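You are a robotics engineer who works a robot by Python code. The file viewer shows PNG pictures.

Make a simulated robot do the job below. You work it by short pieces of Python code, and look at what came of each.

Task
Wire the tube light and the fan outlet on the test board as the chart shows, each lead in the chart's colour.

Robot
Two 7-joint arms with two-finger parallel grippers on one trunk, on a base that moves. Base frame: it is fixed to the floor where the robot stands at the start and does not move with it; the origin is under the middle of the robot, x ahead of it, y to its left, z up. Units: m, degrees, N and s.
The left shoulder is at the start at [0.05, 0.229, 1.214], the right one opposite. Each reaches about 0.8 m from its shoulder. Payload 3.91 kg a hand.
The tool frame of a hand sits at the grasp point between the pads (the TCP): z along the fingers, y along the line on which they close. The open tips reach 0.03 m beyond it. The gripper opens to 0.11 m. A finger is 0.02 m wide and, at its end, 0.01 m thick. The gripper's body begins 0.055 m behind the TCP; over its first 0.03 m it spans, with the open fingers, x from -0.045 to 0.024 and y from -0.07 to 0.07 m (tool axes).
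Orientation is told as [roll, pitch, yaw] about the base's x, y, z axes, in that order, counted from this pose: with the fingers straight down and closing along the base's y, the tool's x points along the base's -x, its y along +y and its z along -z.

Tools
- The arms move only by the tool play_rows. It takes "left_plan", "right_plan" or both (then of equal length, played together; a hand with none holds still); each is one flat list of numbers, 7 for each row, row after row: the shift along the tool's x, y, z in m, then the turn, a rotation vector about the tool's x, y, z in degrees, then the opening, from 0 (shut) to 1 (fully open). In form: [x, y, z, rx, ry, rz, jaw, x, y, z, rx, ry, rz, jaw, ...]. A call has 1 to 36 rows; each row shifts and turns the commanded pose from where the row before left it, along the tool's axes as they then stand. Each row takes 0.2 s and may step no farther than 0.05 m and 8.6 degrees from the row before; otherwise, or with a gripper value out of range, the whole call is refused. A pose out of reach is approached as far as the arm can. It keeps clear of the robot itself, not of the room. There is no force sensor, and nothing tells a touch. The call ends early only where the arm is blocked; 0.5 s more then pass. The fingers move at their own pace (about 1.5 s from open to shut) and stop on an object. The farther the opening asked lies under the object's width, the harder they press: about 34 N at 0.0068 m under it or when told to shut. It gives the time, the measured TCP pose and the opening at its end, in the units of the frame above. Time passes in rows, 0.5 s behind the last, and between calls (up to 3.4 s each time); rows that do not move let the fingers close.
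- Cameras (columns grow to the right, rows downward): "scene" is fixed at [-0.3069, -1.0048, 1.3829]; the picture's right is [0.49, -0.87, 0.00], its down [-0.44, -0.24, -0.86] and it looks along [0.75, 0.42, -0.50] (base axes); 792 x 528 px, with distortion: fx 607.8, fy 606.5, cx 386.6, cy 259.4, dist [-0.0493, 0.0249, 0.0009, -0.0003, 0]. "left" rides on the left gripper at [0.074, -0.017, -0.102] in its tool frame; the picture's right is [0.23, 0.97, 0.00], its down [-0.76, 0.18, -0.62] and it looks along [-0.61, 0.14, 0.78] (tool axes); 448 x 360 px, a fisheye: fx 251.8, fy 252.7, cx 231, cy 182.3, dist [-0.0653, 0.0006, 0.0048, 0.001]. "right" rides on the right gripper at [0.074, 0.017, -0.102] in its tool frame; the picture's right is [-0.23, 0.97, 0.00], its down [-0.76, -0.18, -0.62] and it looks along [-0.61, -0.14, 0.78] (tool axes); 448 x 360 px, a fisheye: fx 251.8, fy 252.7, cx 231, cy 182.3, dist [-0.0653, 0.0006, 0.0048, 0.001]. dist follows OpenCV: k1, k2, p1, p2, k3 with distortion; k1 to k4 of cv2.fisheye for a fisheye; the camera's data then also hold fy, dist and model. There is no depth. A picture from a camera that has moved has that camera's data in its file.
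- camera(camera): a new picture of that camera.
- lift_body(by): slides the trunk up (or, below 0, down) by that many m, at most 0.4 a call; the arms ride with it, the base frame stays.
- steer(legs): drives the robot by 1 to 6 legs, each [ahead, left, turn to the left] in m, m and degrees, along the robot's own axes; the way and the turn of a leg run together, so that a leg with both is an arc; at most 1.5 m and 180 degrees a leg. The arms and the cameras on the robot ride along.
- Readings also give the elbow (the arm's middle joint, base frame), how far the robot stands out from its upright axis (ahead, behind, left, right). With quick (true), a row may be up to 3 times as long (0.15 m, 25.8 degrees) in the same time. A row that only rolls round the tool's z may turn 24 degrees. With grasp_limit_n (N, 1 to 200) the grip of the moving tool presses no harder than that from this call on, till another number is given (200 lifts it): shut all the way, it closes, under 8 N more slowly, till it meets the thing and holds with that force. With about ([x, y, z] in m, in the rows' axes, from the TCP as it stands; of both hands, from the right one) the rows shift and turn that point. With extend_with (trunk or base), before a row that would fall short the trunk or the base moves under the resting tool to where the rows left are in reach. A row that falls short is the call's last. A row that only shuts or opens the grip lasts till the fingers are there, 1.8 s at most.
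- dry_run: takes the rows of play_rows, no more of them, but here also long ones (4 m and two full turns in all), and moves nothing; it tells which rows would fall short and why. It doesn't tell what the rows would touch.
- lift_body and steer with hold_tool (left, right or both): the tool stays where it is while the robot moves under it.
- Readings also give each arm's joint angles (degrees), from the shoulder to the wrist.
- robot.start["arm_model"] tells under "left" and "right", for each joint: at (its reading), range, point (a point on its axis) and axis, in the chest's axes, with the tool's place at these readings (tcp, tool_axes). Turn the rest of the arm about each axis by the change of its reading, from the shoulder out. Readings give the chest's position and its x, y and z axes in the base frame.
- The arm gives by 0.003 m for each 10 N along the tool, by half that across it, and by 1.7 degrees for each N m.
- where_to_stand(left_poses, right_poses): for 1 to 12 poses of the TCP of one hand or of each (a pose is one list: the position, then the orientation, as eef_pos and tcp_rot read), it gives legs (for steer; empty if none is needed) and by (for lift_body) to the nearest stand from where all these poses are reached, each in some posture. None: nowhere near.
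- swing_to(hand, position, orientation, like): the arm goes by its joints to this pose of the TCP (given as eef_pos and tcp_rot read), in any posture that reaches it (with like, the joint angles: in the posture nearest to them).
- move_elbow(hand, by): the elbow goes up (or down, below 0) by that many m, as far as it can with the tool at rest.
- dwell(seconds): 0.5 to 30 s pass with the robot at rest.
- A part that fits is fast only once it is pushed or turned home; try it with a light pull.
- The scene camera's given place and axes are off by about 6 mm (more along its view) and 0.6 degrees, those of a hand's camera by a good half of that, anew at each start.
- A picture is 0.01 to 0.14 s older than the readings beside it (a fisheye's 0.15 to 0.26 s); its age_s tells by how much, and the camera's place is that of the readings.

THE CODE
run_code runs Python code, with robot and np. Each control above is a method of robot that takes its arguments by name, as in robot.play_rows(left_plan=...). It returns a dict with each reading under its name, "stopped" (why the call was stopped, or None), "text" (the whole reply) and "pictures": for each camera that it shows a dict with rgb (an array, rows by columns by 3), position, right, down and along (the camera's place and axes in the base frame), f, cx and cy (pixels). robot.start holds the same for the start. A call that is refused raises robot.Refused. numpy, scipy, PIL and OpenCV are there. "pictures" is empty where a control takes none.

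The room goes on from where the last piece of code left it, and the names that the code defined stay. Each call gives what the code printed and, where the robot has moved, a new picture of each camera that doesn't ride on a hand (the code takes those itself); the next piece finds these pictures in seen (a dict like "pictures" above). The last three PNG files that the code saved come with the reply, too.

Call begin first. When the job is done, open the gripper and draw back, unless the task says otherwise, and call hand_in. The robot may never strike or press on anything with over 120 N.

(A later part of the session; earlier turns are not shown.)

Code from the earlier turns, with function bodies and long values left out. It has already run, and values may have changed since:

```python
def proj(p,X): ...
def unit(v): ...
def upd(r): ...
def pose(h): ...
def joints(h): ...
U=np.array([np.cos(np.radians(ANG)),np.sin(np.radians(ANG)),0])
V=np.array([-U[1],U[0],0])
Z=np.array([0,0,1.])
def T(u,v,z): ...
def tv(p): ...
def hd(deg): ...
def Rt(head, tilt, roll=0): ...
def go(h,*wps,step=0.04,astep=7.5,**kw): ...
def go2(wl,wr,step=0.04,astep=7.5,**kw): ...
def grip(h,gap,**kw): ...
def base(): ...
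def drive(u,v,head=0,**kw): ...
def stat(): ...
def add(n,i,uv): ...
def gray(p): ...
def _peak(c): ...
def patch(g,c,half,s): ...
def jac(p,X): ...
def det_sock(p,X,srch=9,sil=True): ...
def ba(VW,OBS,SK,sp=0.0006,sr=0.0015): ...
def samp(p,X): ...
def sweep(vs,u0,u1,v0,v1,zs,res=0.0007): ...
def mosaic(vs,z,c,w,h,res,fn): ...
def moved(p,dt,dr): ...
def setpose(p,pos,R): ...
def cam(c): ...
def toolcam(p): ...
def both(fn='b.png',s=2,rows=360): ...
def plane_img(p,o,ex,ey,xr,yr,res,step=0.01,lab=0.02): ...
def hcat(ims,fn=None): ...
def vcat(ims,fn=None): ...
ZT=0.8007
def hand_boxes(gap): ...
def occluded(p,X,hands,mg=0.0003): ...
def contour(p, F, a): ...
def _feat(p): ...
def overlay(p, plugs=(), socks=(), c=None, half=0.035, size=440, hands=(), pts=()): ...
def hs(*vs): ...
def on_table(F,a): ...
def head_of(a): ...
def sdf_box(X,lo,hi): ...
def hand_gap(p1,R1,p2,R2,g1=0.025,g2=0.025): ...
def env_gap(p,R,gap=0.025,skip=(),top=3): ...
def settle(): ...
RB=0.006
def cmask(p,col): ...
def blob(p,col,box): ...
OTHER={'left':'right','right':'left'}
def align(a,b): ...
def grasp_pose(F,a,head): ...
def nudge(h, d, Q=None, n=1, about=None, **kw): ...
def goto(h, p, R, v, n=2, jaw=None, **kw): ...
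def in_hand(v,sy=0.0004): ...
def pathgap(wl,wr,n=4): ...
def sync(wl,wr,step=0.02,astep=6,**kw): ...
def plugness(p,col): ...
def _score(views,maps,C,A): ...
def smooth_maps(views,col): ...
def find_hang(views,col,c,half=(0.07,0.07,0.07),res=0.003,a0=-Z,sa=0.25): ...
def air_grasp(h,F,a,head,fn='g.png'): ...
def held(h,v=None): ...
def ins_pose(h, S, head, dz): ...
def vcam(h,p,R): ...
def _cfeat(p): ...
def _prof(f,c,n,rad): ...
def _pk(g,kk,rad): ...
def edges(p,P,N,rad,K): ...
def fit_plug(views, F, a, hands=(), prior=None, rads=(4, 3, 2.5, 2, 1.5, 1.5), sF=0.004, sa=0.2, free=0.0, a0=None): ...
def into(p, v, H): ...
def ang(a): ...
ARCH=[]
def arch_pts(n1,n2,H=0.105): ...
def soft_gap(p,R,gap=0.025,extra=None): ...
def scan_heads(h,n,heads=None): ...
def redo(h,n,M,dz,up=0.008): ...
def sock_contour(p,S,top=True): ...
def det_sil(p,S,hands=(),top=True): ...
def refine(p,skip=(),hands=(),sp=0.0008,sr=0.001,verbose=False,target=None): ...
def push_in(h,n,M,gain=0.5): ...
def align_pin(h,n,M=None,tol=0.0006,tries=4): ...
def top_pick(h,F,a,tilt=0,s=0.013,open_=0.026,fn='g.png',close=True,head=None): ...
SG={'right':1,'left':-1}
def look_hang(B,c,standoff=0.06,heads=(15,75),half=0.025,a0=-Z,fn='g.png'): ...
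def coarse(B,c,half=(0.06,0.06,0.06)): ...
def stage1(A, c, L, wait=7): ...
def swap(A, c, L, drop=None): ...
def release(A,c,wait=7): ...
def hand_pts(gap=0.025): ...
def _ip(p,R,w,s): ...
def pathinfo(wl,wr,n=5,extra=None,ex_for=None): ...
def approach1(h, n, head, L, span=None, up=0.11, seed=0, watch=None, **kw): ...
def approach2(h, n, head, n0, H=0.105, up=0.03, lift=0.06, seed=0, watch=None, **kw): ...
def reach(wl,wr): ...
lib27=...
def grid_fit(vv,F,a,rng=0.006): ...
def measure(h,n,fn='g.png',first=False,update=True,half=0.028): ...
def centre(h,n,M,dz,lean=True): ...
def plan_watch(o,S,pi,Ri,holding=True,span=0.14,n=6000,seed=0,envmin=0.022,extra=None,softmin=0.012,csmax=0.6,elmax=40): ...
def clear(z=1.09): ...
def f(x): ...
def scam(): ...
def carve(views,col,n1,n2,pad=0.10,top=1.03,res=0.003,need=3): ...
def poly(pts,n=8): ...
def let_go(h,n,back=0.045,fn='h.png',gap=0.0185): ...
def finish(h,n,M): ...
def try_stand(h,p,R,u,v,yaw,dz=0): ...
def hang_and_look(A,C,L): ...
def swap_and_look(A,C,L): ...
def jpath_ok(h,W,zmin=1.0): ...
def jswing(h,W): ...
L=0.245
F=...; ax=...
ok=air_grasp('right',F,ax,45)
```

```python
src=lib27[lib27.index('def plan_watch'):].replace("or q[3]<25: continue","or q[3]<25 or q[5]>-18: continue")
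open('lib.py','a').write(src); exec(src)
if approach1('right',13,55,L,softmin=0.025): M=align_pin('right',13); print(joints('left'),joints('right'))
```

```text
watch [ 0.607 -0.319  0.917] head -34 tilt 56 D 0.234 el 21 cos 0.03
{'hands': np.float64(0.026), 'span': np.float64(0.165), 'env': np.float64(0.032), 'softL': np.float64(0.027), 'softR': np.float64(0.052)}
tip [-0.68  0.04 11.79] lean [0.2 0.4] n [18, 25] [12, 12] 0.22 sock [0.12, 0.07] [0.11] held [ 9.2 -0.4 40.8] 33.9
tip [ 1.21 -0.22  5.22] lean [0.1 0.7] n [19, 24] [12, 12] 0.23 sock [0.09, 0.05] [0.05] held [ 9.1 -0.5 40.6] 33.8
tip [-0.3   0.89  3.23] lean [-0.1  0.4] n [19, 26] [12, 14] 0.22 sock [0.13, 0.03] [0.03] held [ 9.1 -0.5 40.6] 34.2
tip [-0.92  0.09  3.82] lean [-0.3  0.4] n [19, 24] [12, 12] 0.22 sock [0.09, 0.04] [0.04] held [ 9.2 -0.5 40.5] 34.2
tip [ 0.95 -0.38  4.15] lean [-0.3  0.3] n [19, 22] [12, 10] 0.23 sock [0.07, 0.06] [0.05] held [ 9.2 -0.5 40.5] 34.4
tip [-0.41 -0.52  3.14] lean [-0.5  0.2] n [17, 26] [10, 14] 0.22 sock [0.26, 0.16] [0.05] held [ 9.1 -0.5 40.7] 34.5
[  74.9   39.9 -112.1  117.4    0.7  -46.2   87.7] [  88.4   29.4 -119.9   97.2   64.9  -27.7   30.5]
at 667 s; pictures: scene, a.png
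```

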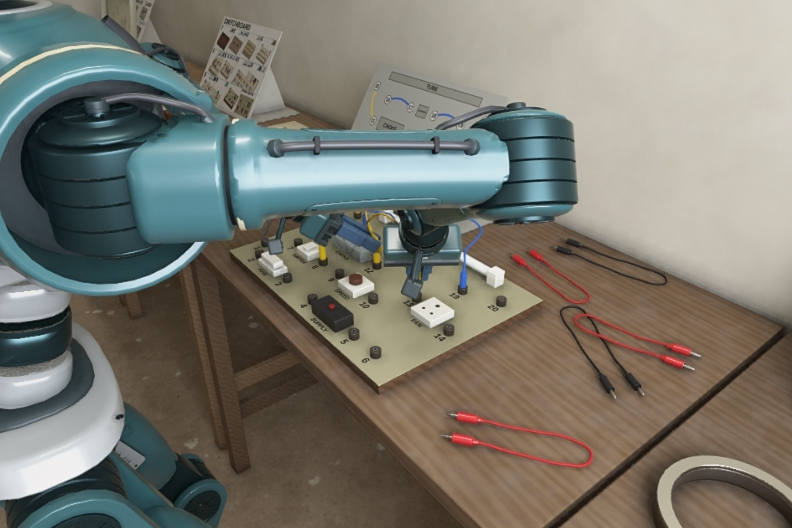

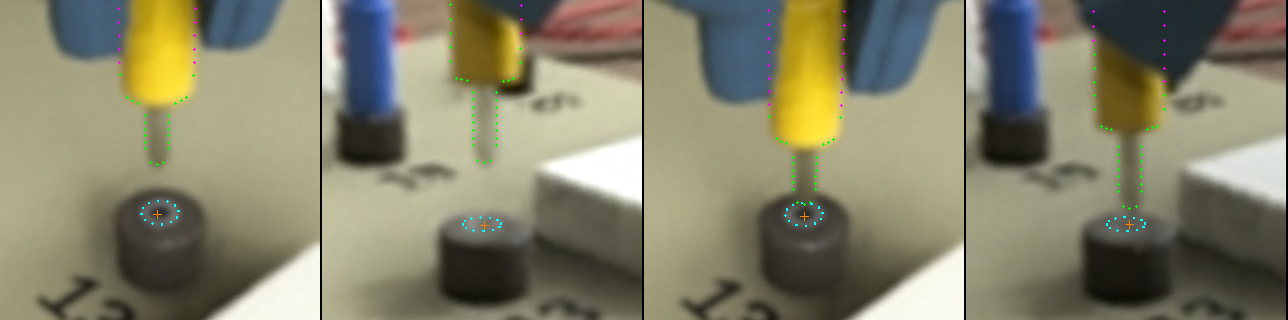

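```python
if finish('right',13,M) and approach2('left',10,-25,13,softmin=0.02): M=align_pin('left',10); print(joints('left'),joints('right'))
```

```text
tip [-0.08  0.09 -3.79] lean [-0.6 -0. ] n [13, 23] [6, 12] 0.23 sock None [0.12] held [ 9.1 -0.5 40.7] 34.8
tip [  0.01   0.02 -16.1 ] lean [-0.   0.4] n [7, 13] [0, 2] 0.2 sock [0.18] [0.07] held [ 9.4 -0.5 41. ] 34.6
tip [  0.14   0.09 -16.13] lean [-0.   0.5] n [7, 13] [0, 2] 0.2 sock None [0.12] held [ 9.4 -0.6 40.9] 34.6
lag mm 7.2
tip [ -0.02  -0.08 -16.04] lean [-0.3 -0. ] n [9, 11] [2, 0] 0.17 sock None [0.13] held [ 9.5 -0.5 40.7] 34.9
seated 13 [ 0.  -0.5 -0.6] [-0.6 -0.8] [32, 30]
done 13
watch [ 0.638 -0.5    0.925] head 37 tilt 52 D 0.231 el 26 cos 0.00
{'hands': np.float64(0.055), 'span': np.float64(0.145), 'env': np.float64(0.02), 'softL': np.float64(0.031), 'softR': np.float64(0.04)}
tip [ 2.11  2.04 12.23] lean [-0.8  0.1] n [6, 26] [0, 14] 0.22 sock [0.13, 0.1] [0.12] held [ 7.5 -0.5 37.5] 36.1
tip [-0.71  0.03  6.55] lean [-0.6  0.1] n [10, 26] [4, 14] 0.24 sock [0.13, 0.16] [0.12] held [ 7.5 -0.3 37.7] 36.0
tip [-0.4   0.19  4.16] lean [-0.6  0.2] n [10, 26] [4, 14] 0.22 sock [0.16, 0.17] [0.12] held [ 7.4 -0.2 37.6] 36.0
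[  79.6   24.8 -113.7  112.1   31.   -59.2   84.9] [  69.8   53.5 -101.2  114.2   18.1  -31.8   63. ]
at 683 s; pictures: scene, g.png, a.png
```

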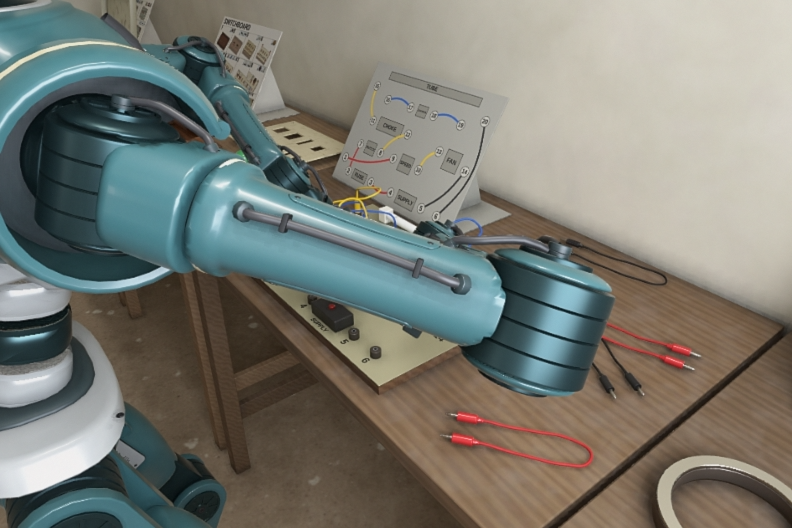

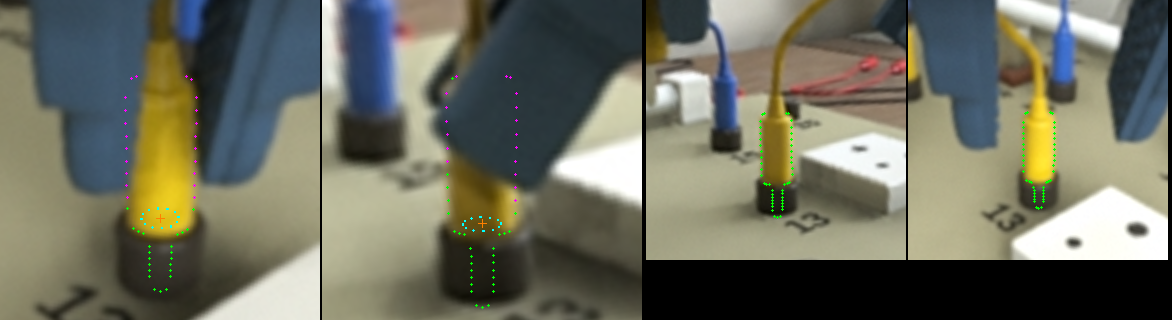

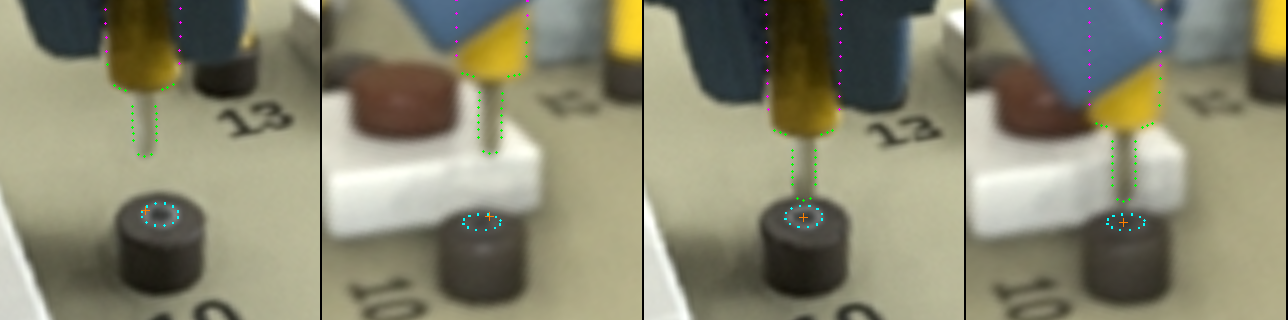

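```python
lib33=r'''
def clear(z=1.10):
    w={}; bu,bv,_=base()
    for h in('left','right'):
        p,R=pose(h); fw=unit(R[:,2]*[1,1,0]); p1=p-fw*0.025+Z*0.035; end=(T(bu+0.45,bv-SG[h]*0.16,z),Rt(SG[h]*30,30),0.6)
        p2=p1-fw*0.005; p2[2]=max(z-0.07,p2[2]); hh=head_of(R[:,2])
        w[h]=[(p1,Rt(hh,35)),(p2,Rt(0.7*hh+0.3*SG[h]*30,27)),end]
    g=pathinfo(w['left'],w['right'],3)
    if g['hands']<0.012: print(g); return False
    return sync(w['left'],w['right'],step=0.03)
'''
open('lib.py','a').write(lib33); exec(lib33)
if finish('left',10,M):
    clear(); a,b=both(rows=240); print(joints('left'),joints('right'))
```

```text
tip [-0.09  0.28 -4.87] lean [-1.   0.4] n [8, 22] [2, 10] 0.42 sock [0.24] [0.11] held [ 7.4 -0.2 37.8] 36.7
tip [ -0.38   0.16 -16.26] lean [-0.5  0.4] n [10, 9] [4, 0] 0.15 sock [0.26] [0.12] held [ 7.7 -0.2 37.5] 36.5
tip [ -0.05   0.07 -16.39] lean [-0.4  0.3] n [10, 15] [4, 4] 0.22 sock [0.27] [0.06] held [ 7.6 -0.2 37.7] 36.7
lag mm 6.8
tip [ -0.24   0.24 -16.33] lean [-0.4  0.4] n [10, 9] [4, 0] 0.17 sock None None held [ 7.8 -0.1 37.5] 36.5
seated 10 [ 0.1 -0.3 -0.7] [0.5 0.7] [32, 32]
done 10
[107.1  56.1 -99.7 123.5  81.7 -64.2  40.4] [ 111.8   56.8 -104.4  124.5   82.6  -62.9   42. ]
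at 696 s; pictures: scene, g.png, b.png
```

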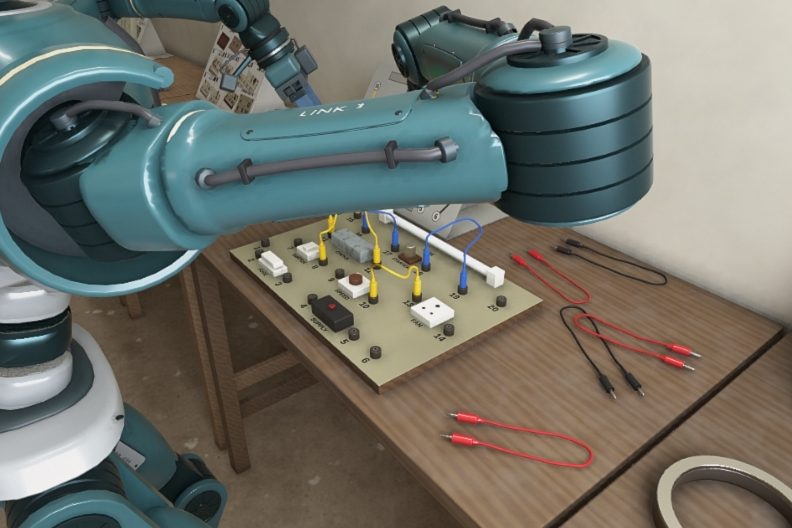

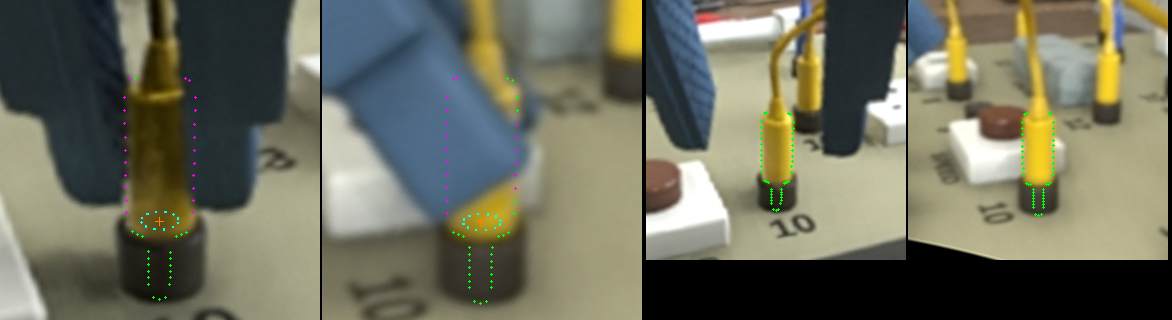

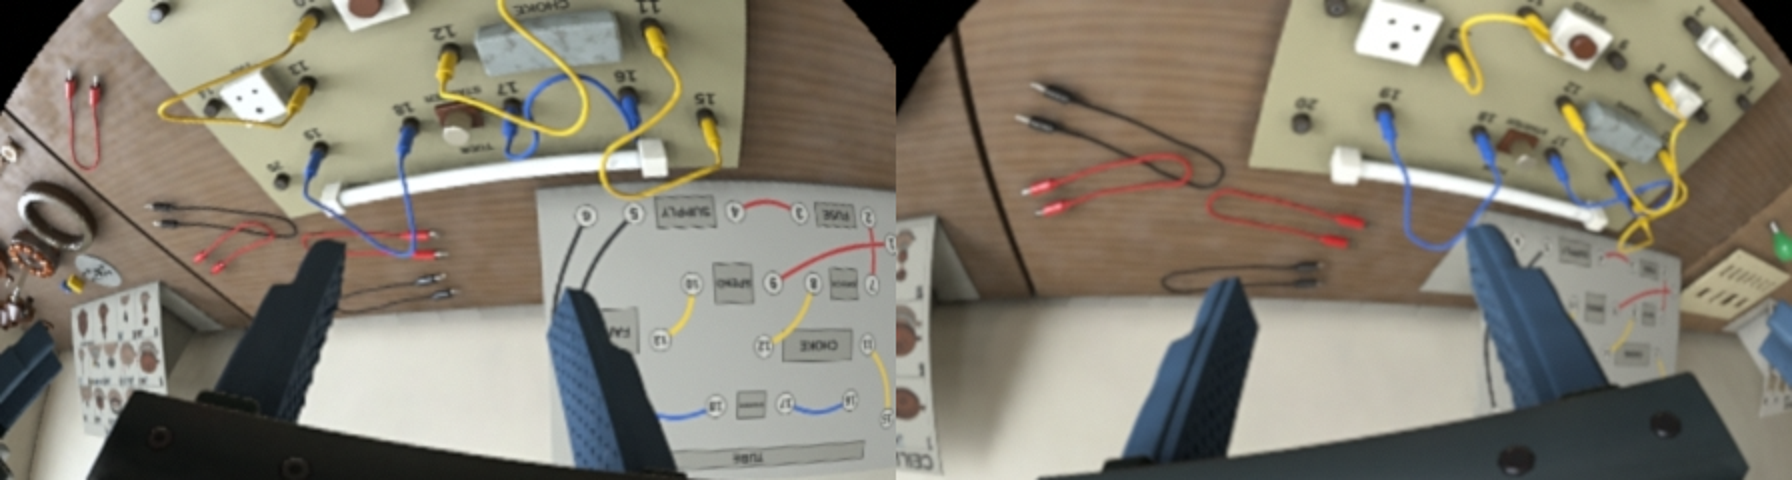

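```python
ARCH.append(poly([(0.596,-0.364,0.865),(0.595,-0.375,0.89),(0.585,-0.46,0.93),(0.62,-0.44,0.91),(0.657,-0.404,0.87)]))
COL='red'
go('right',(T(0.56,-0.62,1.06),Rt(-10,10),0.5),(T(0.55,-0.68,0.95),Rt(-52,0)),step=0.03); settle(); b=cam('right'); stat()
F,ax,inf=fit_plug([b],T(0.515,-0.652,ZT+RB),hd(128),hs(b),on_table,rads=(8,7,6,5,4,3,2,1.5)); print(tv(F),head_of(ax),inf)
hcat([plane_img(b,T(0,0,ZT+RB),-V,U,(0.56,0.84),(0.44,0.70),0.0006,0.02,0.04),overlay(b,[(F,ax)],size=400)],'g.png');
```

```text
left uvz [ 0.5958 -0.2156  1.1005] z [ 0.44 -0.26 -0.86] x [-0.75  0.43 -0.51] gap 0.0663 q [ 106.   56. -100.  124.   81.  -64.   41.] elb [0.37 0.1  1.27]
right uvz [ 0.5499 -0.6804  0.9475] z [ 0.   -0.01 -1.  ] x [-0.62  0.78 -0.01] gap 0.0555 q [  98.   66. -115.  114.   85.  -72.  101.] elb [ 0.35 -0.88  1.23]
base [ 0.1465 -0.3775  0.7   ] chest z 1.2198 out [0.493, 0.295, 0.537, 0.573] t 699.3
[ 0.5065 -0.6585  0.8067] 126.13232166769265 {'n': [46], 'npin': [16], 'sd': array([0.16, 0.16, 0.45]), 'sa': 1.23, 'rms': 0.21}
at 699 s; pictures: scene, g.png
```

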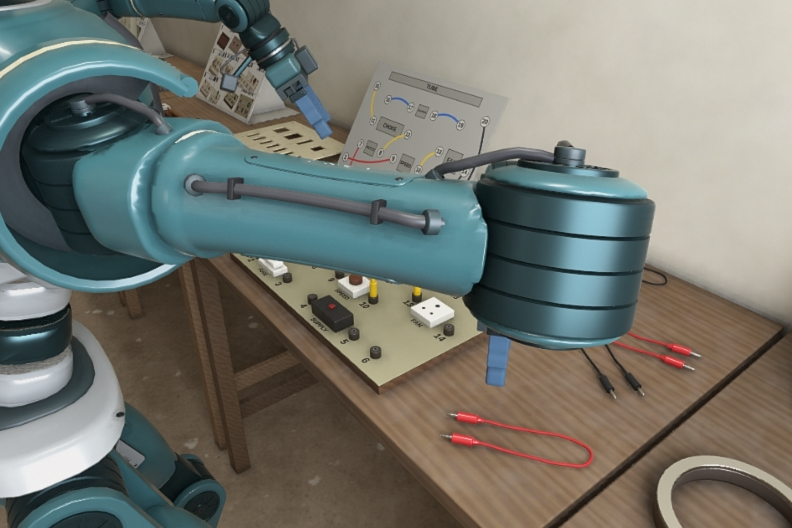

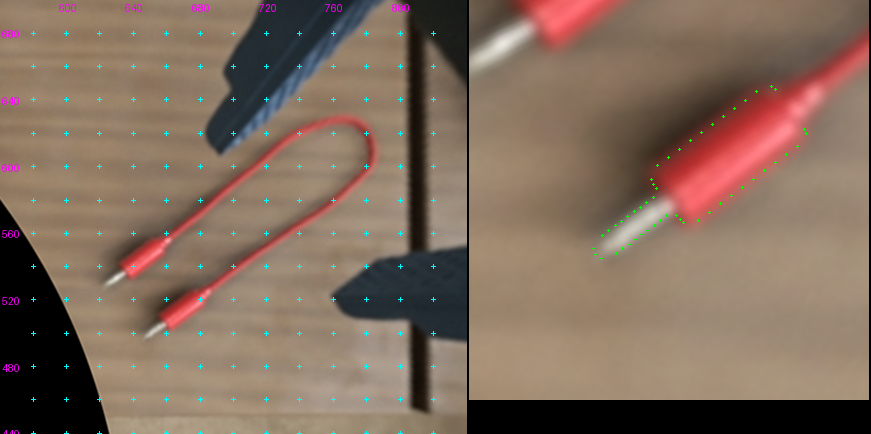

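```python
L=0.30
if top_pick('right',F,ax,tilt=0):
    p,R=pose('right')
    go('right',(p+Z*0.10+U*0.02-V*0.02,R),(T(0.57,-0.68,1.16),Rt(-30,10)),(T(0.60,-0.56,1.32),Rt(30,40)),step=0.025)
    drive(0.11,-0.15)
    F,ax,ok=hang_and_look('right',T(0.57,-0.14,1.0),L); print(ok,joints('left'),joints('right'))
```

```text
plug [ 0.5075 -0.659   0.8067] 126.1 [44] 0.33
err [ 1.9  1.5 -1.2] gap 0.0104
hands 0.157  span max 0.359 env 0.207
coarse [ 0.5688 -0.1513  0.9917] [ 0.27 -0.31 -0.91] [0.81 0.25]
hang [ 0.56   -0.1422  0.9897] [-0.09  0.   -1.  ] [0.93 0.86] {'n': [44, 31], 'npin': [14, 2], 'sd': array([0.53, 0.39, 0.38]), 'sa': 0.54, 'rms': 0.24}
True [  95.2   47.7 -102.3  114.4   97.4  -46.   -13.3] [125.5  35.9 -83.5 113.6 103.9 -76.6  44.8]
at 727 s; pictures: scene, g.png, a.png
```

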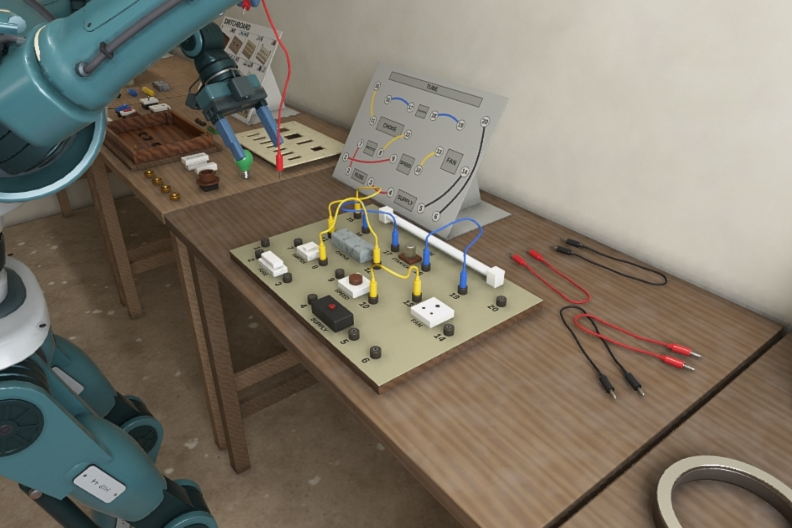

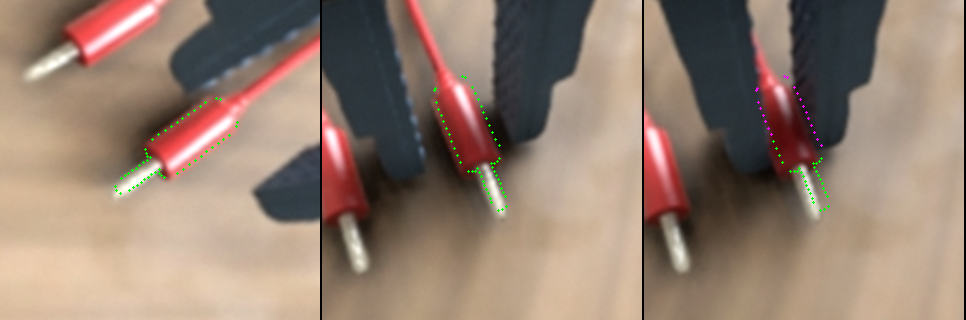

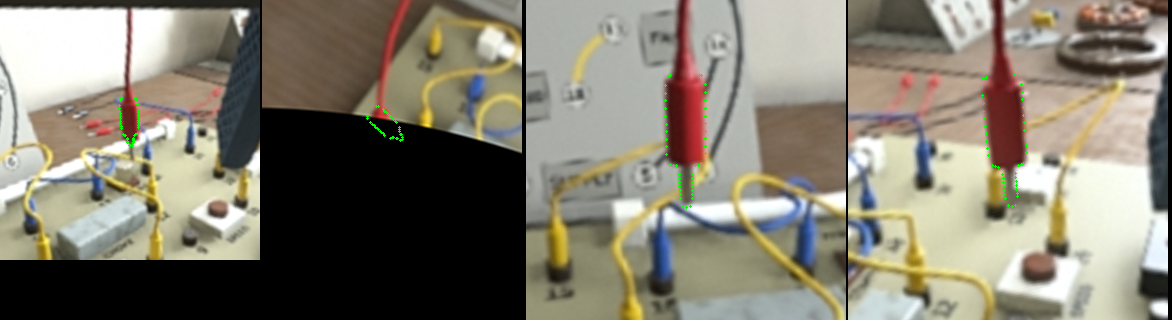

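```python
lib34=r'''
def coarse(B,c,half=(0.065,0.065,0.06)):
    sg=SG[B]; v1=cam(B); pg,Rg=grasp_pose(c,-Z,sg*15); w=(pg-hd(sg*15)*0.115+Z*0.03,Rg,0.9)
    v1['hands']=hs(v1); go(B,w,step=0.03); settle(); v2=cam(B); vs=[v1,v2]
    up=cam(OTHER[B])
    if proj(up,c)[1]>45: vs.append(up)
    F,ax,s=find_hang(vs,COL,c,half); print('coarse',tv(F),tv(ax).round(2),s); return F,-Z,s[:2],(v1,v2)
def stage1(A,c,L,wait=7):
    B=OTHER[A]; sg=SG[A]
    pA=c-hd(sg*40)*0.08+Z*(L-0.005); RA=Rt(sg*40,35); pB,RB_=grasp_pose(c,-Z,-sg*60); pB=pB-hd(-sg*60)*0.115+Z*0.03
    w={A:[(pA,RA)],B:[(pB,RB_,0.9)]}; print(pathgap(w['left'],w['right']))
    if not sync(w['left'],w['right'],step=0.02): return
    upd(robot.dwell(seconds=wait)); return coarse(B,c)
def release(A,c,wait=7):
    sg=SG[A]; p,R=pose(A); fw=unit(R[:,2]*[1,1,0]); grip(A,0.06)
    pg,Rg=grasp_pose(c,-Z,sg*60)
    go(A,(p-fw*0.045,R),(p-fw*0.075+Z*0.02,Rt(sg*50,55)),(pg-hd(sg*60)*0.11+Z*0.03,Rg,0.9),step=0.025); upd(robot.dwell(seconds=wait))
'''
open('lib.py','a').write(lib34); exec(lib34)
ok=air_grasp('left',F,ax,-45); print(ok)
if ok: F,ax,ok=swap_and_look('right',T(0.59,-0.13,1.03),L); print(ok)
```

```text
gap to other hand 0.076 [(0.1392, 8)]
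err [-0.4 -0.9 -1.4] gap 0.0105 held (array([ 0.0073, -0.    ,  0.0378]), array([ 0.5711, -0.    ,  0.8209]))
True
hands 0.077  span max 0.244 env 0.112
coarse [ 0.5842 -0.1388  1.0109] [-0.44  0.09 -0.89] [0.94 0.71]
hang [ 0.5844 -0.1374  1.0088] [-0.42  0.13 -0.9 ] [0.85 0.97] {'n': [35, 31], 'npin': [6, 2], 'sd': array([0.55, 0.47, 0.38]), 'sa': 0.87, 'rms': 0.29}
True
at 753 s; pictures: scene, g.png, a.png
```

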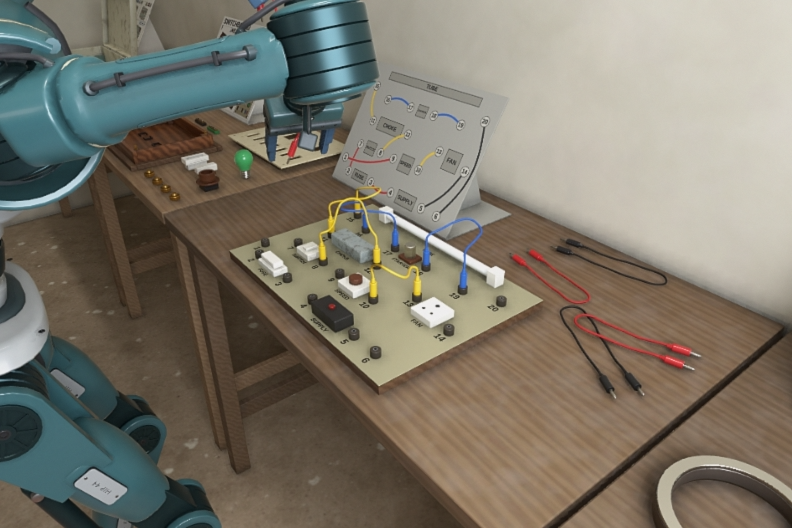

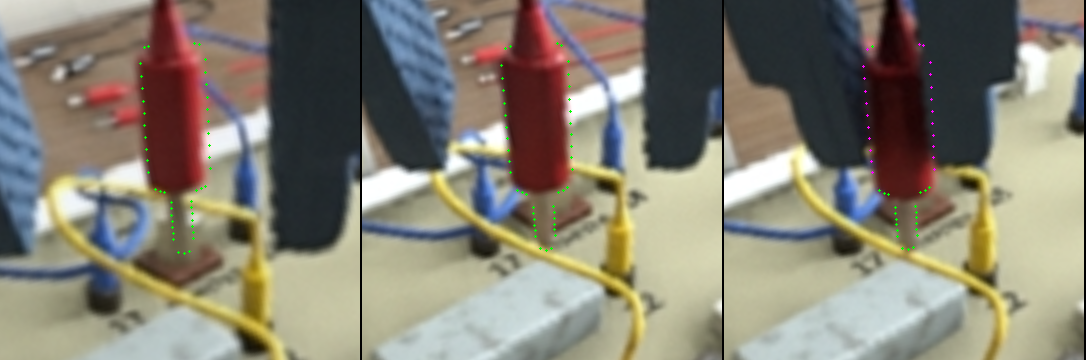

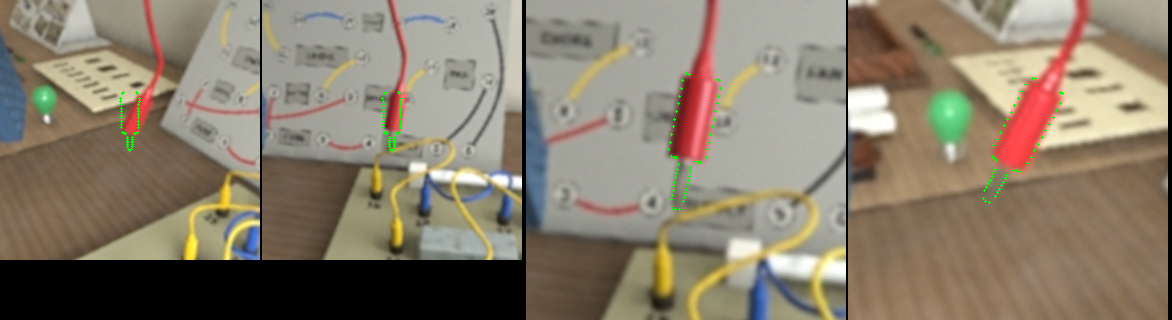

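```python
ok=air_grasp('right',F,ax,45); print(ok)
scan_heads('left',7,[30,45,60,75,90]); scan_heads('right',2,[-15,0,15,30]); stat()
```

```text
gap to other hand 0.081 [(0.1377, 8)]
err [ 1.6 -0.6  1.3] gap 0.0104 held (array([ 0.0078, -0.    ,  0.0365]), array([ 0.5691, -0.    ,  0.8222]))
True
-30 [(0.0074, 'switch'), (0.0339, 'fuse')] soft 0.058 ik True 31.0
-45 [(0.0076, 'switch'), (0.0345, 'fuse')] soft 0.053 ik True 33.0
-60 [(0.0086, 'switch'), (0.0352, 'table')] soft 0.050 ik True 33.0
-75 [(0.0113, 'switch'), (0.0352, 'table')] soft 0.047 ik True 37.0
-90 [(0.0155, 'switch'), (0.0352, 'table')] soft 0.041 ik True 46.0
-15 [(0.003, 'fuse'), (0.0344, 'table')] soft 0.105 ik True 10.0
0 [(0.0009, 'fuse'), (0.0344, 'table')] soft 0.102 ik True 17.0
15 [(0.0002, 'fuse'), (0.0344, 'table')] soft 0.098 ik True 19.0
30 [(0.001, 'fuse'), (0.0344, 'table')] soft 0.081 ik True 21.0
left uvz [ 0.5651 -0.0874  1.2793] z [ 0.41 -0.41 -0.82] x [-0.58  0.58 -0.57] gap 0.0104 q [122.  38. -88. 104. 106. -72.  25.] elb [0.37 0.25 1.35]
right uvz [ 0.59   -0.1512  1.0425] z [ 0.03  0.52 -0.86] x [-0.79 -0.52 -0.34] gap 0.0104 q [ 105.   27. -112.   96.  117.  -46.   20.] elb [ 0.45 -0.5   1.28]
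base [ 0.1128 -0.1555  1.1   ] chest z 1.2164 out [0.529, 0.295, 0.465, 0.422] t 758.1
at 758 s; pictures: scene, g.png
```

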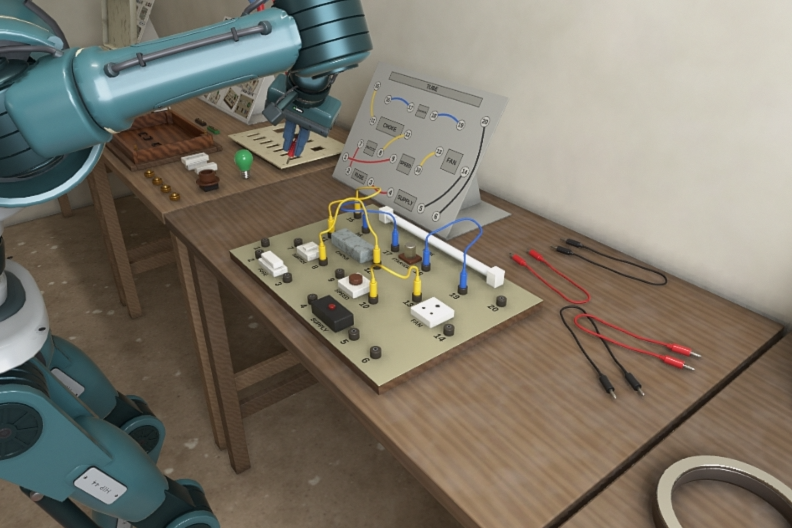

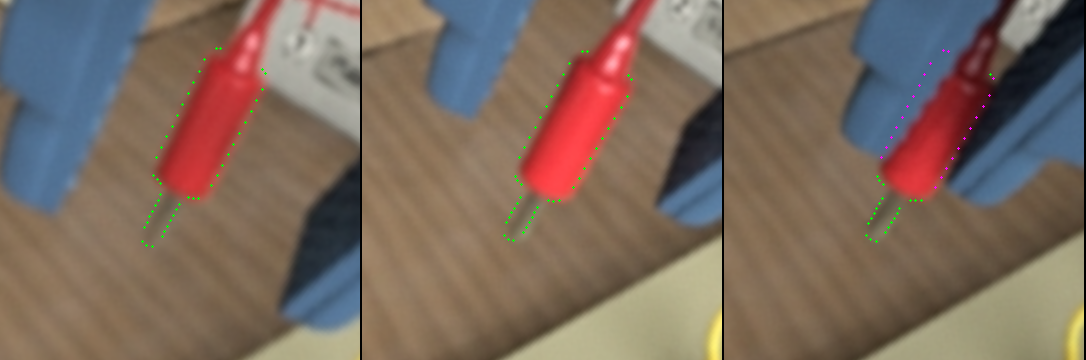

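```python
if approach1('left',7,-70,L,softmin=0.025): M=align_pin('left',7); print(joints('left'),joints('right'))
```

```text
watch [ 0.526 -0.197  0.906] head -1 tilt 57 D 0.213 el 20 cos 0.16
{'hands': np.float64(0.024), 'span': np.float64(0.219), 'env': np.float64(0.034), 'softL': np.float64(0.051), 'softR': np.float64(0.043)}
tip [-0.94  1.51 11.27] lean [0.  0.2] n [12, 7] [6, 0] 0.17 sock [0.05, 0.03] [0.05] held [ 8.3 -0.3 36.6] 35.1
tip [0.9  0.17 7.33] lean [-0.3 -0.1] n [8, 7] [2, 0] 0.14 sock [0.2, 0.2] [0.09] held [ 8.1 -0.3 37. ] 34.9
tip [-0.31  1.14  2.81] lean [-0.2  0. ] n [16, 11] [10, 4] 0.17 sock [0.13, 0.12] [0.1] held [ 8.4 -0.3 36.6] 35.0
tip [0.85 0.05 4.15] lean [-0.3 -0.3] n [14, 11] [8, 4] 0.16 sock [0.09, 0.17] [0.1] held [ 8.2 -0.3 36.7] 34.7
tip [-0.45 -0.37  4.07] lean [-0.1 -0.5] n [18, 11] [12, 4] 0.21 sock [0.12, 0.14] [0.07] held [ 8.3 -0.2 36.7] 34.5
[  78.2   34.5 -106.8   96.1   82.2  -33.4   -8.9] [  85.2   10.  -130.7  118.1   15.6  -92.8  133. ]
at 769 s; pictures: scene, a.png
```

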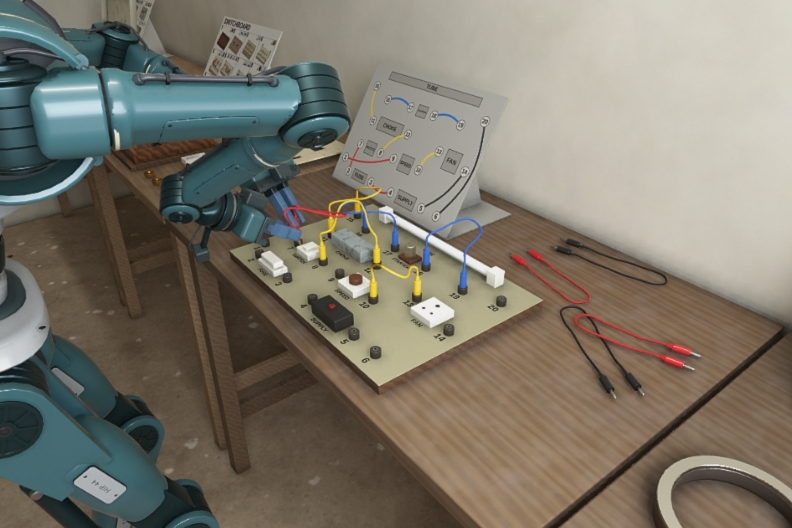

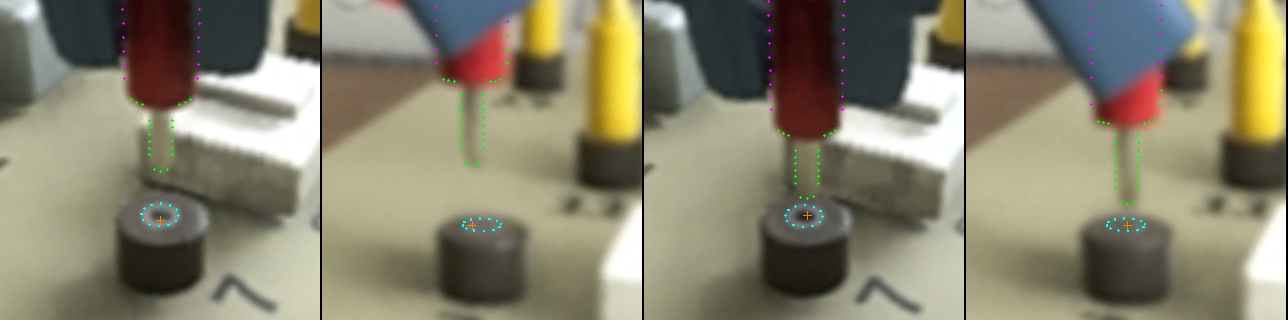

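```python
if finish('left',7,M) and approach2('right',2,0,7,softmin=0.02): M=align_pin('right',2); print(joints('left'),joints('right'))
```

```text
tip [-0.15  0.13 -3.7 ] lean [ 0.4 -0.6] n [14, 12] [8, 6] 0.18 sock [0.07] [0.09] held [ 8.4 -0.3 36.8] 34.0
tip [ -0.12   0.26 -16.11] lean [ 0.4 -0.4] n [6, 4] [0, 0] 0.08 sock None [0.15] held [ 8.6 -0.2 36.7] 34.5
tip [  0.53   0.38 -16.27] lean [ 0.5 -0.5] n [8, 5] [2, 0] 0.16 sock [0.11] [0.15] held [ 8.7  0.3 36.9] 34.6
lag mm 6.6
tip [  0.12   0.32 -16.21] lean [ 0.1 -0.3] n [8, 6] [2, 0] 0.09 sock [0.13] [0.18] held [ 8.7 -0.  37. ] 34.6
seated 7 [ 0.  -0.5 -0.7] [ 0.8 -1.8] [30, 30]
done 7
watch [ 0.603 -0.058  0.921] head -74 tilt 51 D 0.206 el 28 cos 0.09
{'hands': np.float64(0.033), 'span': np.float64(0.131), 'env': np.float64(0.021), 'softL': np.float64(0.028), 'softR': np.float64(0.042)}
tip [-1.6  -0.97 14.  ] lean [-1.7  0.5] n [11, 12] [6, 2] 0.23 sock [0.06, 0.07] None held [ 6.7 -0.4 36.4] 36.2
tip [ 0.62 -0.79  6.52] lean [0.1 0.1] n [7, 16] [2, 6] 0.21 sock [0.13, 0.11] None held [ 6.8 -0.4 36.2] 36.4
tip [-1.02  0.21  3.29] lean [-0.1 -0. ] n [15, 21] [10, 10] 0.23 sock [0.12, 0.11] None held [ 6.7 -0.5 36.3] 36.6
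tip [0.53 0.33 3.81] lean [-0.2  0.1] n [15, 23] [10, 12] 0.22 sock [0.13, 0.11] None held [ 6.8 -0.5 36.6] 36.6
tip [-0.13 -0.46  2.97] lean [-0.3 -0. ] n [17, 22] [12, 10] 0.29 sock [0.17, 0.09] None held [ 6.9 -0.4 36.5] 36.7
[ 69.2  46.7 -93.5  94.5 113.  -31.3 -51.1] [  81.5    2.  -118.   107.5   38.5  -83.4  121.2]
at 788 s; pictures: scene, g.png, a.png
```

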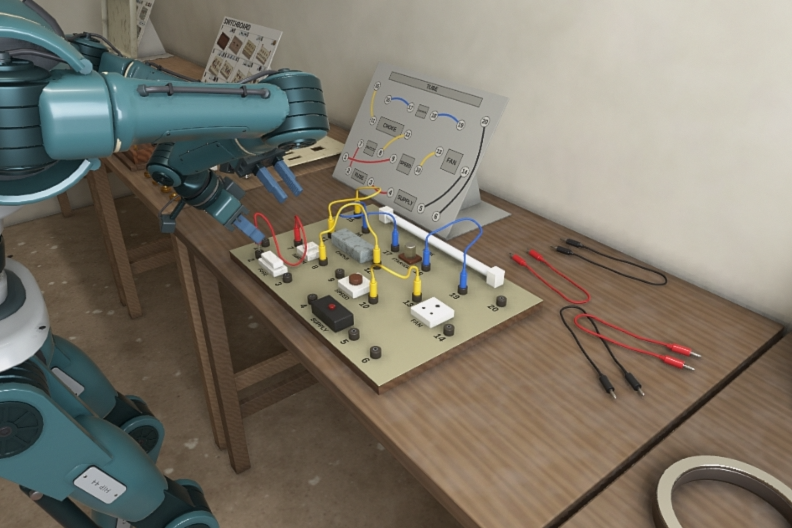

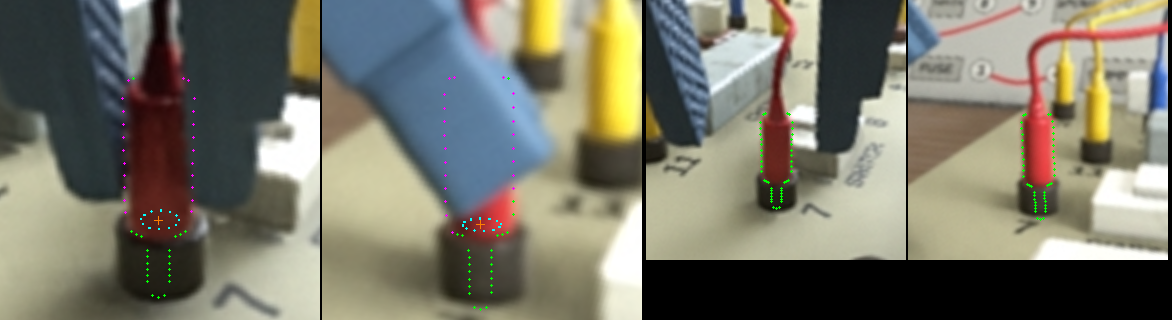

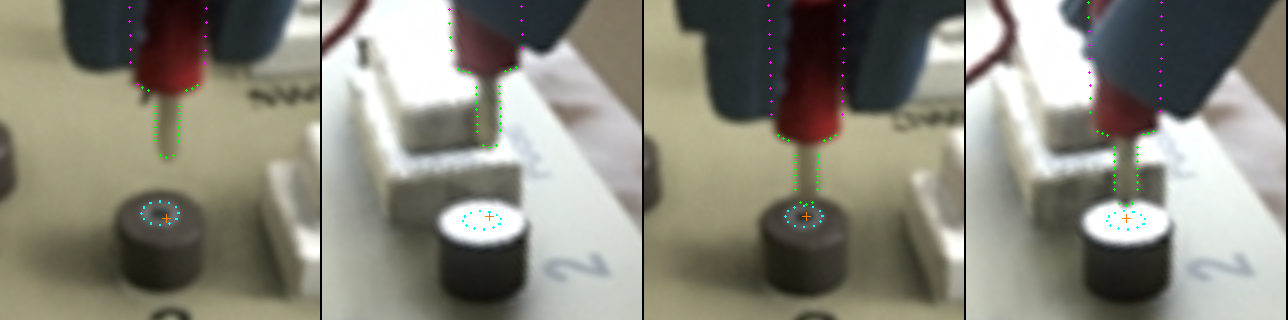

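```python
if finish('right',2,M):
    clear(); print(joints('left'),joints('right'))
    go2([(T(0.50,-0.04,1.02),Rt(-20,15))],[(T(0.50,-0.32,1.02),Rt(20,15))]); a,b=both(rows=240)
```

```text
tip [-0.21 -0.02 -3.89] lean [-0.6 -0.2] n [9, 16] [4, 4] 0.22 sock [0.06] [0.04] held [ 6.8 -0.5 36.6] 37.1
tip [ -0.68  -0.09 -15.92] lean [-0.7  0.1] n [5, 10] [0, 0] 0.22 sock None None held [ 7.1 -0.6 36.6] 37.6
tip [ -1.04   0.15 -15.79] lean [-0.6 -0.1] n [5, 10] [0, 2] 0.22 sock [0.08] None held [ 7.4 -0.3 36.3] 37.5
lag mm 7.4
tip [ -0.68   0.11 -15.88] lean [-1.2  0.1] n [5, 9] [0, 0] 0.23 sock None None held [ 7.2 -0.5 36.6] 37.4
seated 2 [-0.2 -0.5 -0.5] [-1.1 -0.5] [24, 30]
done 2
[ 109.2   55.3 -103.1  123.7   81.   -62.4   41.4] [ 99.1  57.2 -90.8 124.4  78.8 -69.7  40.9]
at 805 s; pictures: scene, g.png, b.png
```

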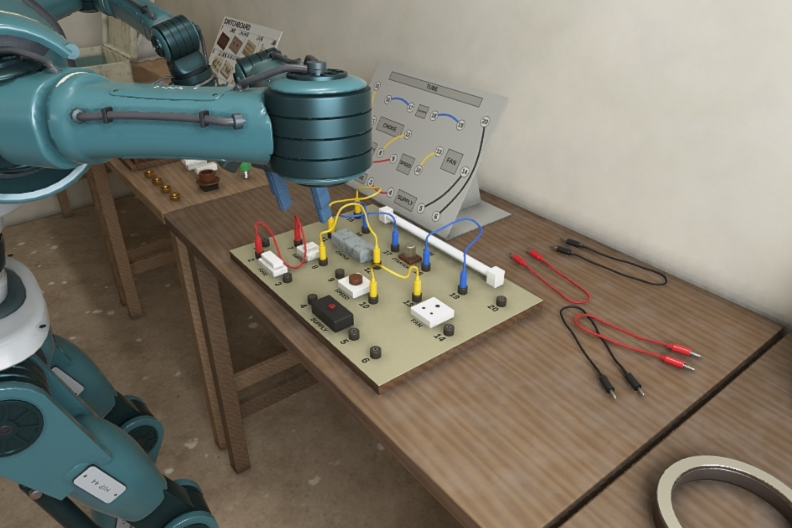

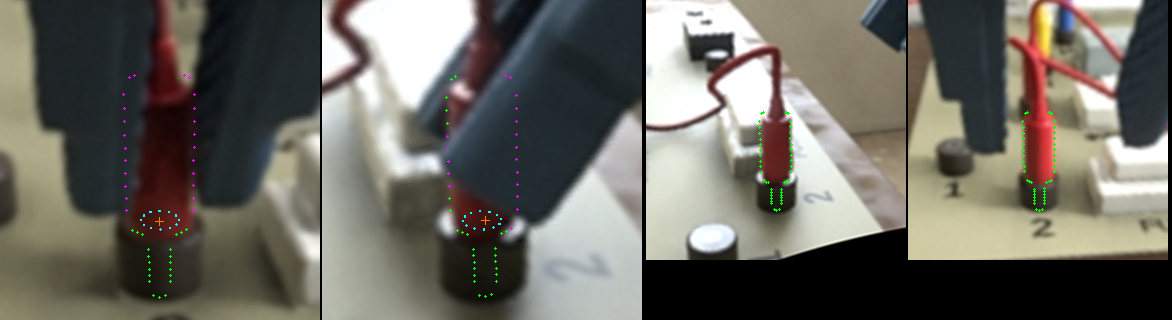

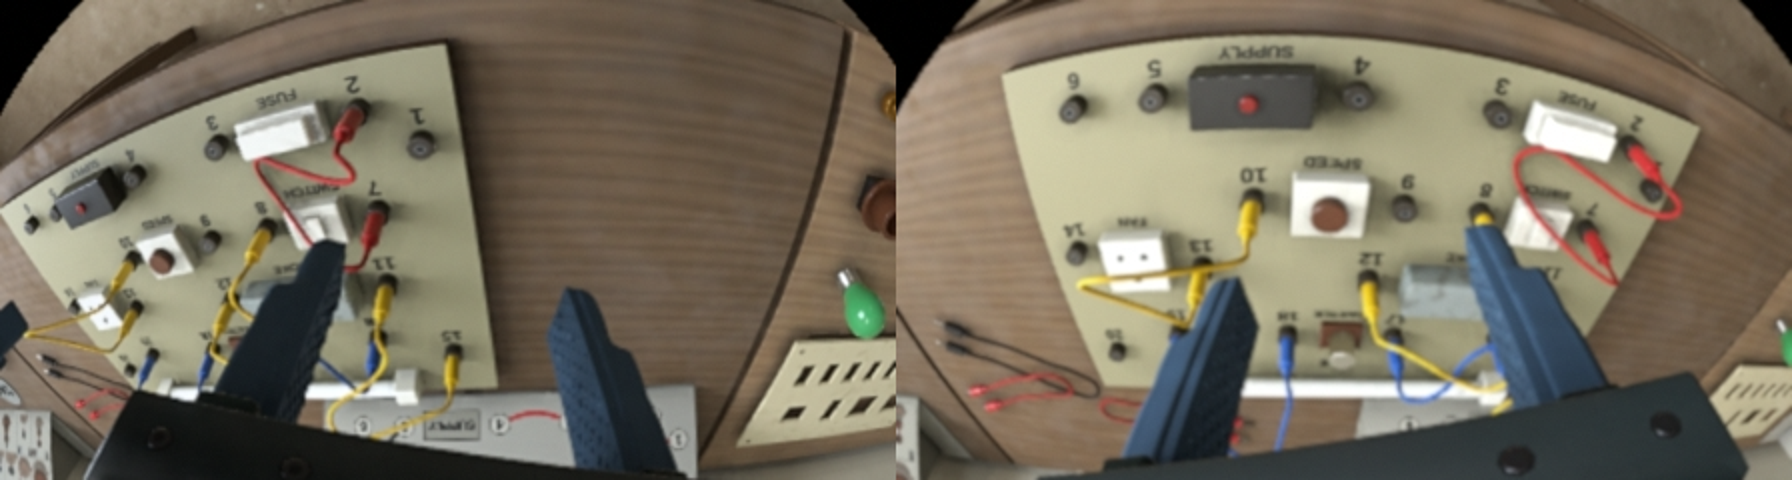

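```python
ARCH.append(poly([(0.514,-0.115,0.865),(0.525,-0.12,0.90),(0.535,-0.17,0.865),(0.54,-0.205,0.84),(0.575,-0.18,0.86),(0.595,-0.135,0.895),(0.594,-0.12,0.865)]))
clear()
drive(0.21,-0.52,20)
go('right',(T(0.75,-0.62,1.08),Rt(80,10),0.5),(T(0.86,-0.71,0.95),Rt(105,0)),step=0.03); settle(); b=cam('right'); stat()
F,ax,inf=fit_plug([b],T(0.868,-0.743,ZT+RB),hd(-75),hs(b),on_table,rads=(9,8,7,6,5,4,3,2,1.5)); print(tv(F),head_of(ax),inf)
hcat([plane_img(b,T(0,0,ZT+RB),-V,U,(0.54,0.84),(0.72,0.98),0.0006,0.02,0.04),overlay(b,[(F,ax)],size=400)],'g.png');
```

```text
time: 806.1
left_eef_pos: [0.4257, -0.2221, 1.0573]
left_tcp_rot: [-0.6, -34.9, -42.9]
left_finger_gap: 0.0664
left_joint angles: [104.6, 49.5, -106.9, 143.6, 55.9, -70.5, 81.7]
left_elbow: [0.457, 0.1283, 1.2705]
right_eef_pos: [0.312, -0.4919, 1.0438]
right_tcp_rot: [0.0, -31.2, -3.0]
right_finger_gap: 0.0663
right_joint angles: [91.5, 64.0, -95.2, 143.7, 59.2, -72.4, 65.0]
right_elbow: [0.0333, -0.7254, 1.2237]
right hand out of reach, approached as far as the arm can: row 4 (row 4: joint 4 at its end (1 is at the shoulder); short by 0.009 m and 4.0 degrees)
left joints allow a turn about t
left uvz [ 0.5162 -0.2931  1.056 ] z [ 0.57 -0.02 -0.82] x [-0.82  0.01 -0.57] gap 0.0664 q [ 105.   50. -107.  144.   56.  -70.   82.] elb [ 0.3  -0.02  1.27]
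right uvz [ 0.8554 -0.7094  0.9539] z [-0. -0. -1.] x [ 0.26 -0.97  0.  ] gap 0.0553 q [ 84.  50. -95.  67.  90. -80. -69.] elb [ 0.6  -0.87  1.2 ]
base [ 0.2091 -0.5271 19.7   ] chest z 1.2208 out [0.609, 0.295, 0.518, 0.515] t 814.9
[ 0.8666 -0.7587  0.8067] -73.04560001065032 {'n': [48], 'npin': [18], 'sd': array([0.14, 0.15, 0.43]), 'sa': 1.14, 'rms': 0.29}
at 815 s; pictures: scene, g.png
```

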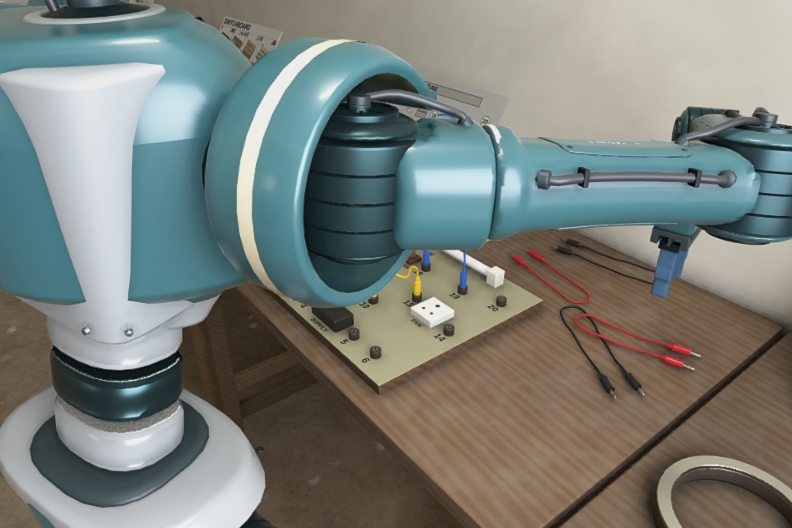

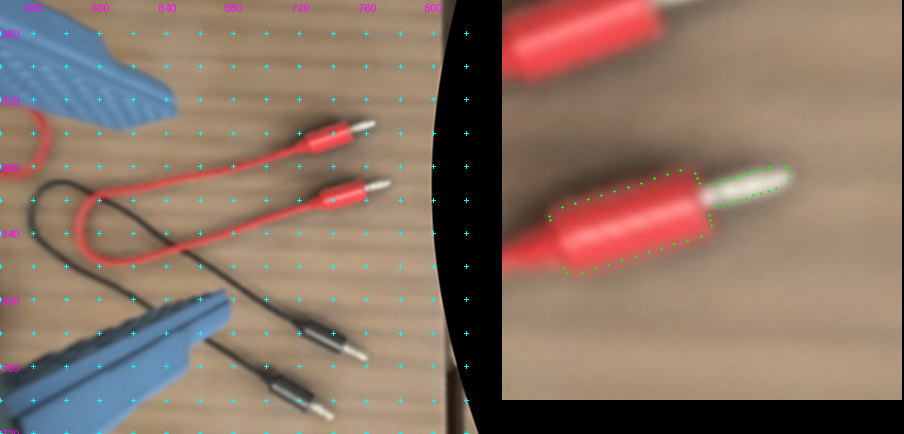

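```python
L=0.30
p,R=pose('left'); go('left',(p+Z*0.05+hd(20)*0.07,Rt(-10,30)))
if top_pick('right',F,ax,tilt=0):
    p,R=pose('right')
    go('right',(p+Z*0.10+V*0.04,R),(T(0.85,-0.69,1.12),R),(T(0.76,-0.64,1.24),Rt(80,20)),(T(0.70,-0.55,1.33),Rt(55,40)),step=0.025)
    drive(0.09,-0.19,0)
    F,ax,ok=hang_and_look('right',T(0.55,-0.18,1.02),L); print(ok,joints('left'),joints('right'))
```

```text
plug [ 0.8664 -0.7575  0.8066] -72.9 [42] 0.34
err [-0.5 -0.3 -0.5] gap 0.0105
hands 0.169  span max 0.343 env 0.184
coarse [ 0.5502 -0.1866  1.0006] [ 0.07 -0.13 -0.99] [0.8  0.87]
hang [ 0.546  -0.1832  1.0041] [-0.04 -0.04 -1.  ] [0.94 0.9 ] {'n': [40, 38], 'npin': [14, 12], 'sd': array([0.45, 0.41, 0.34]), 'sa': 0.44, 'rms': 0.27}
True [ 100.3   46.7 -104.9  114.   100.4  -45.6  -12.3] [120.5  34.6 -74.1 109.3 103.1 -84.3  42. ]
at 850 s; pictures: scene, g.png, a.png
```

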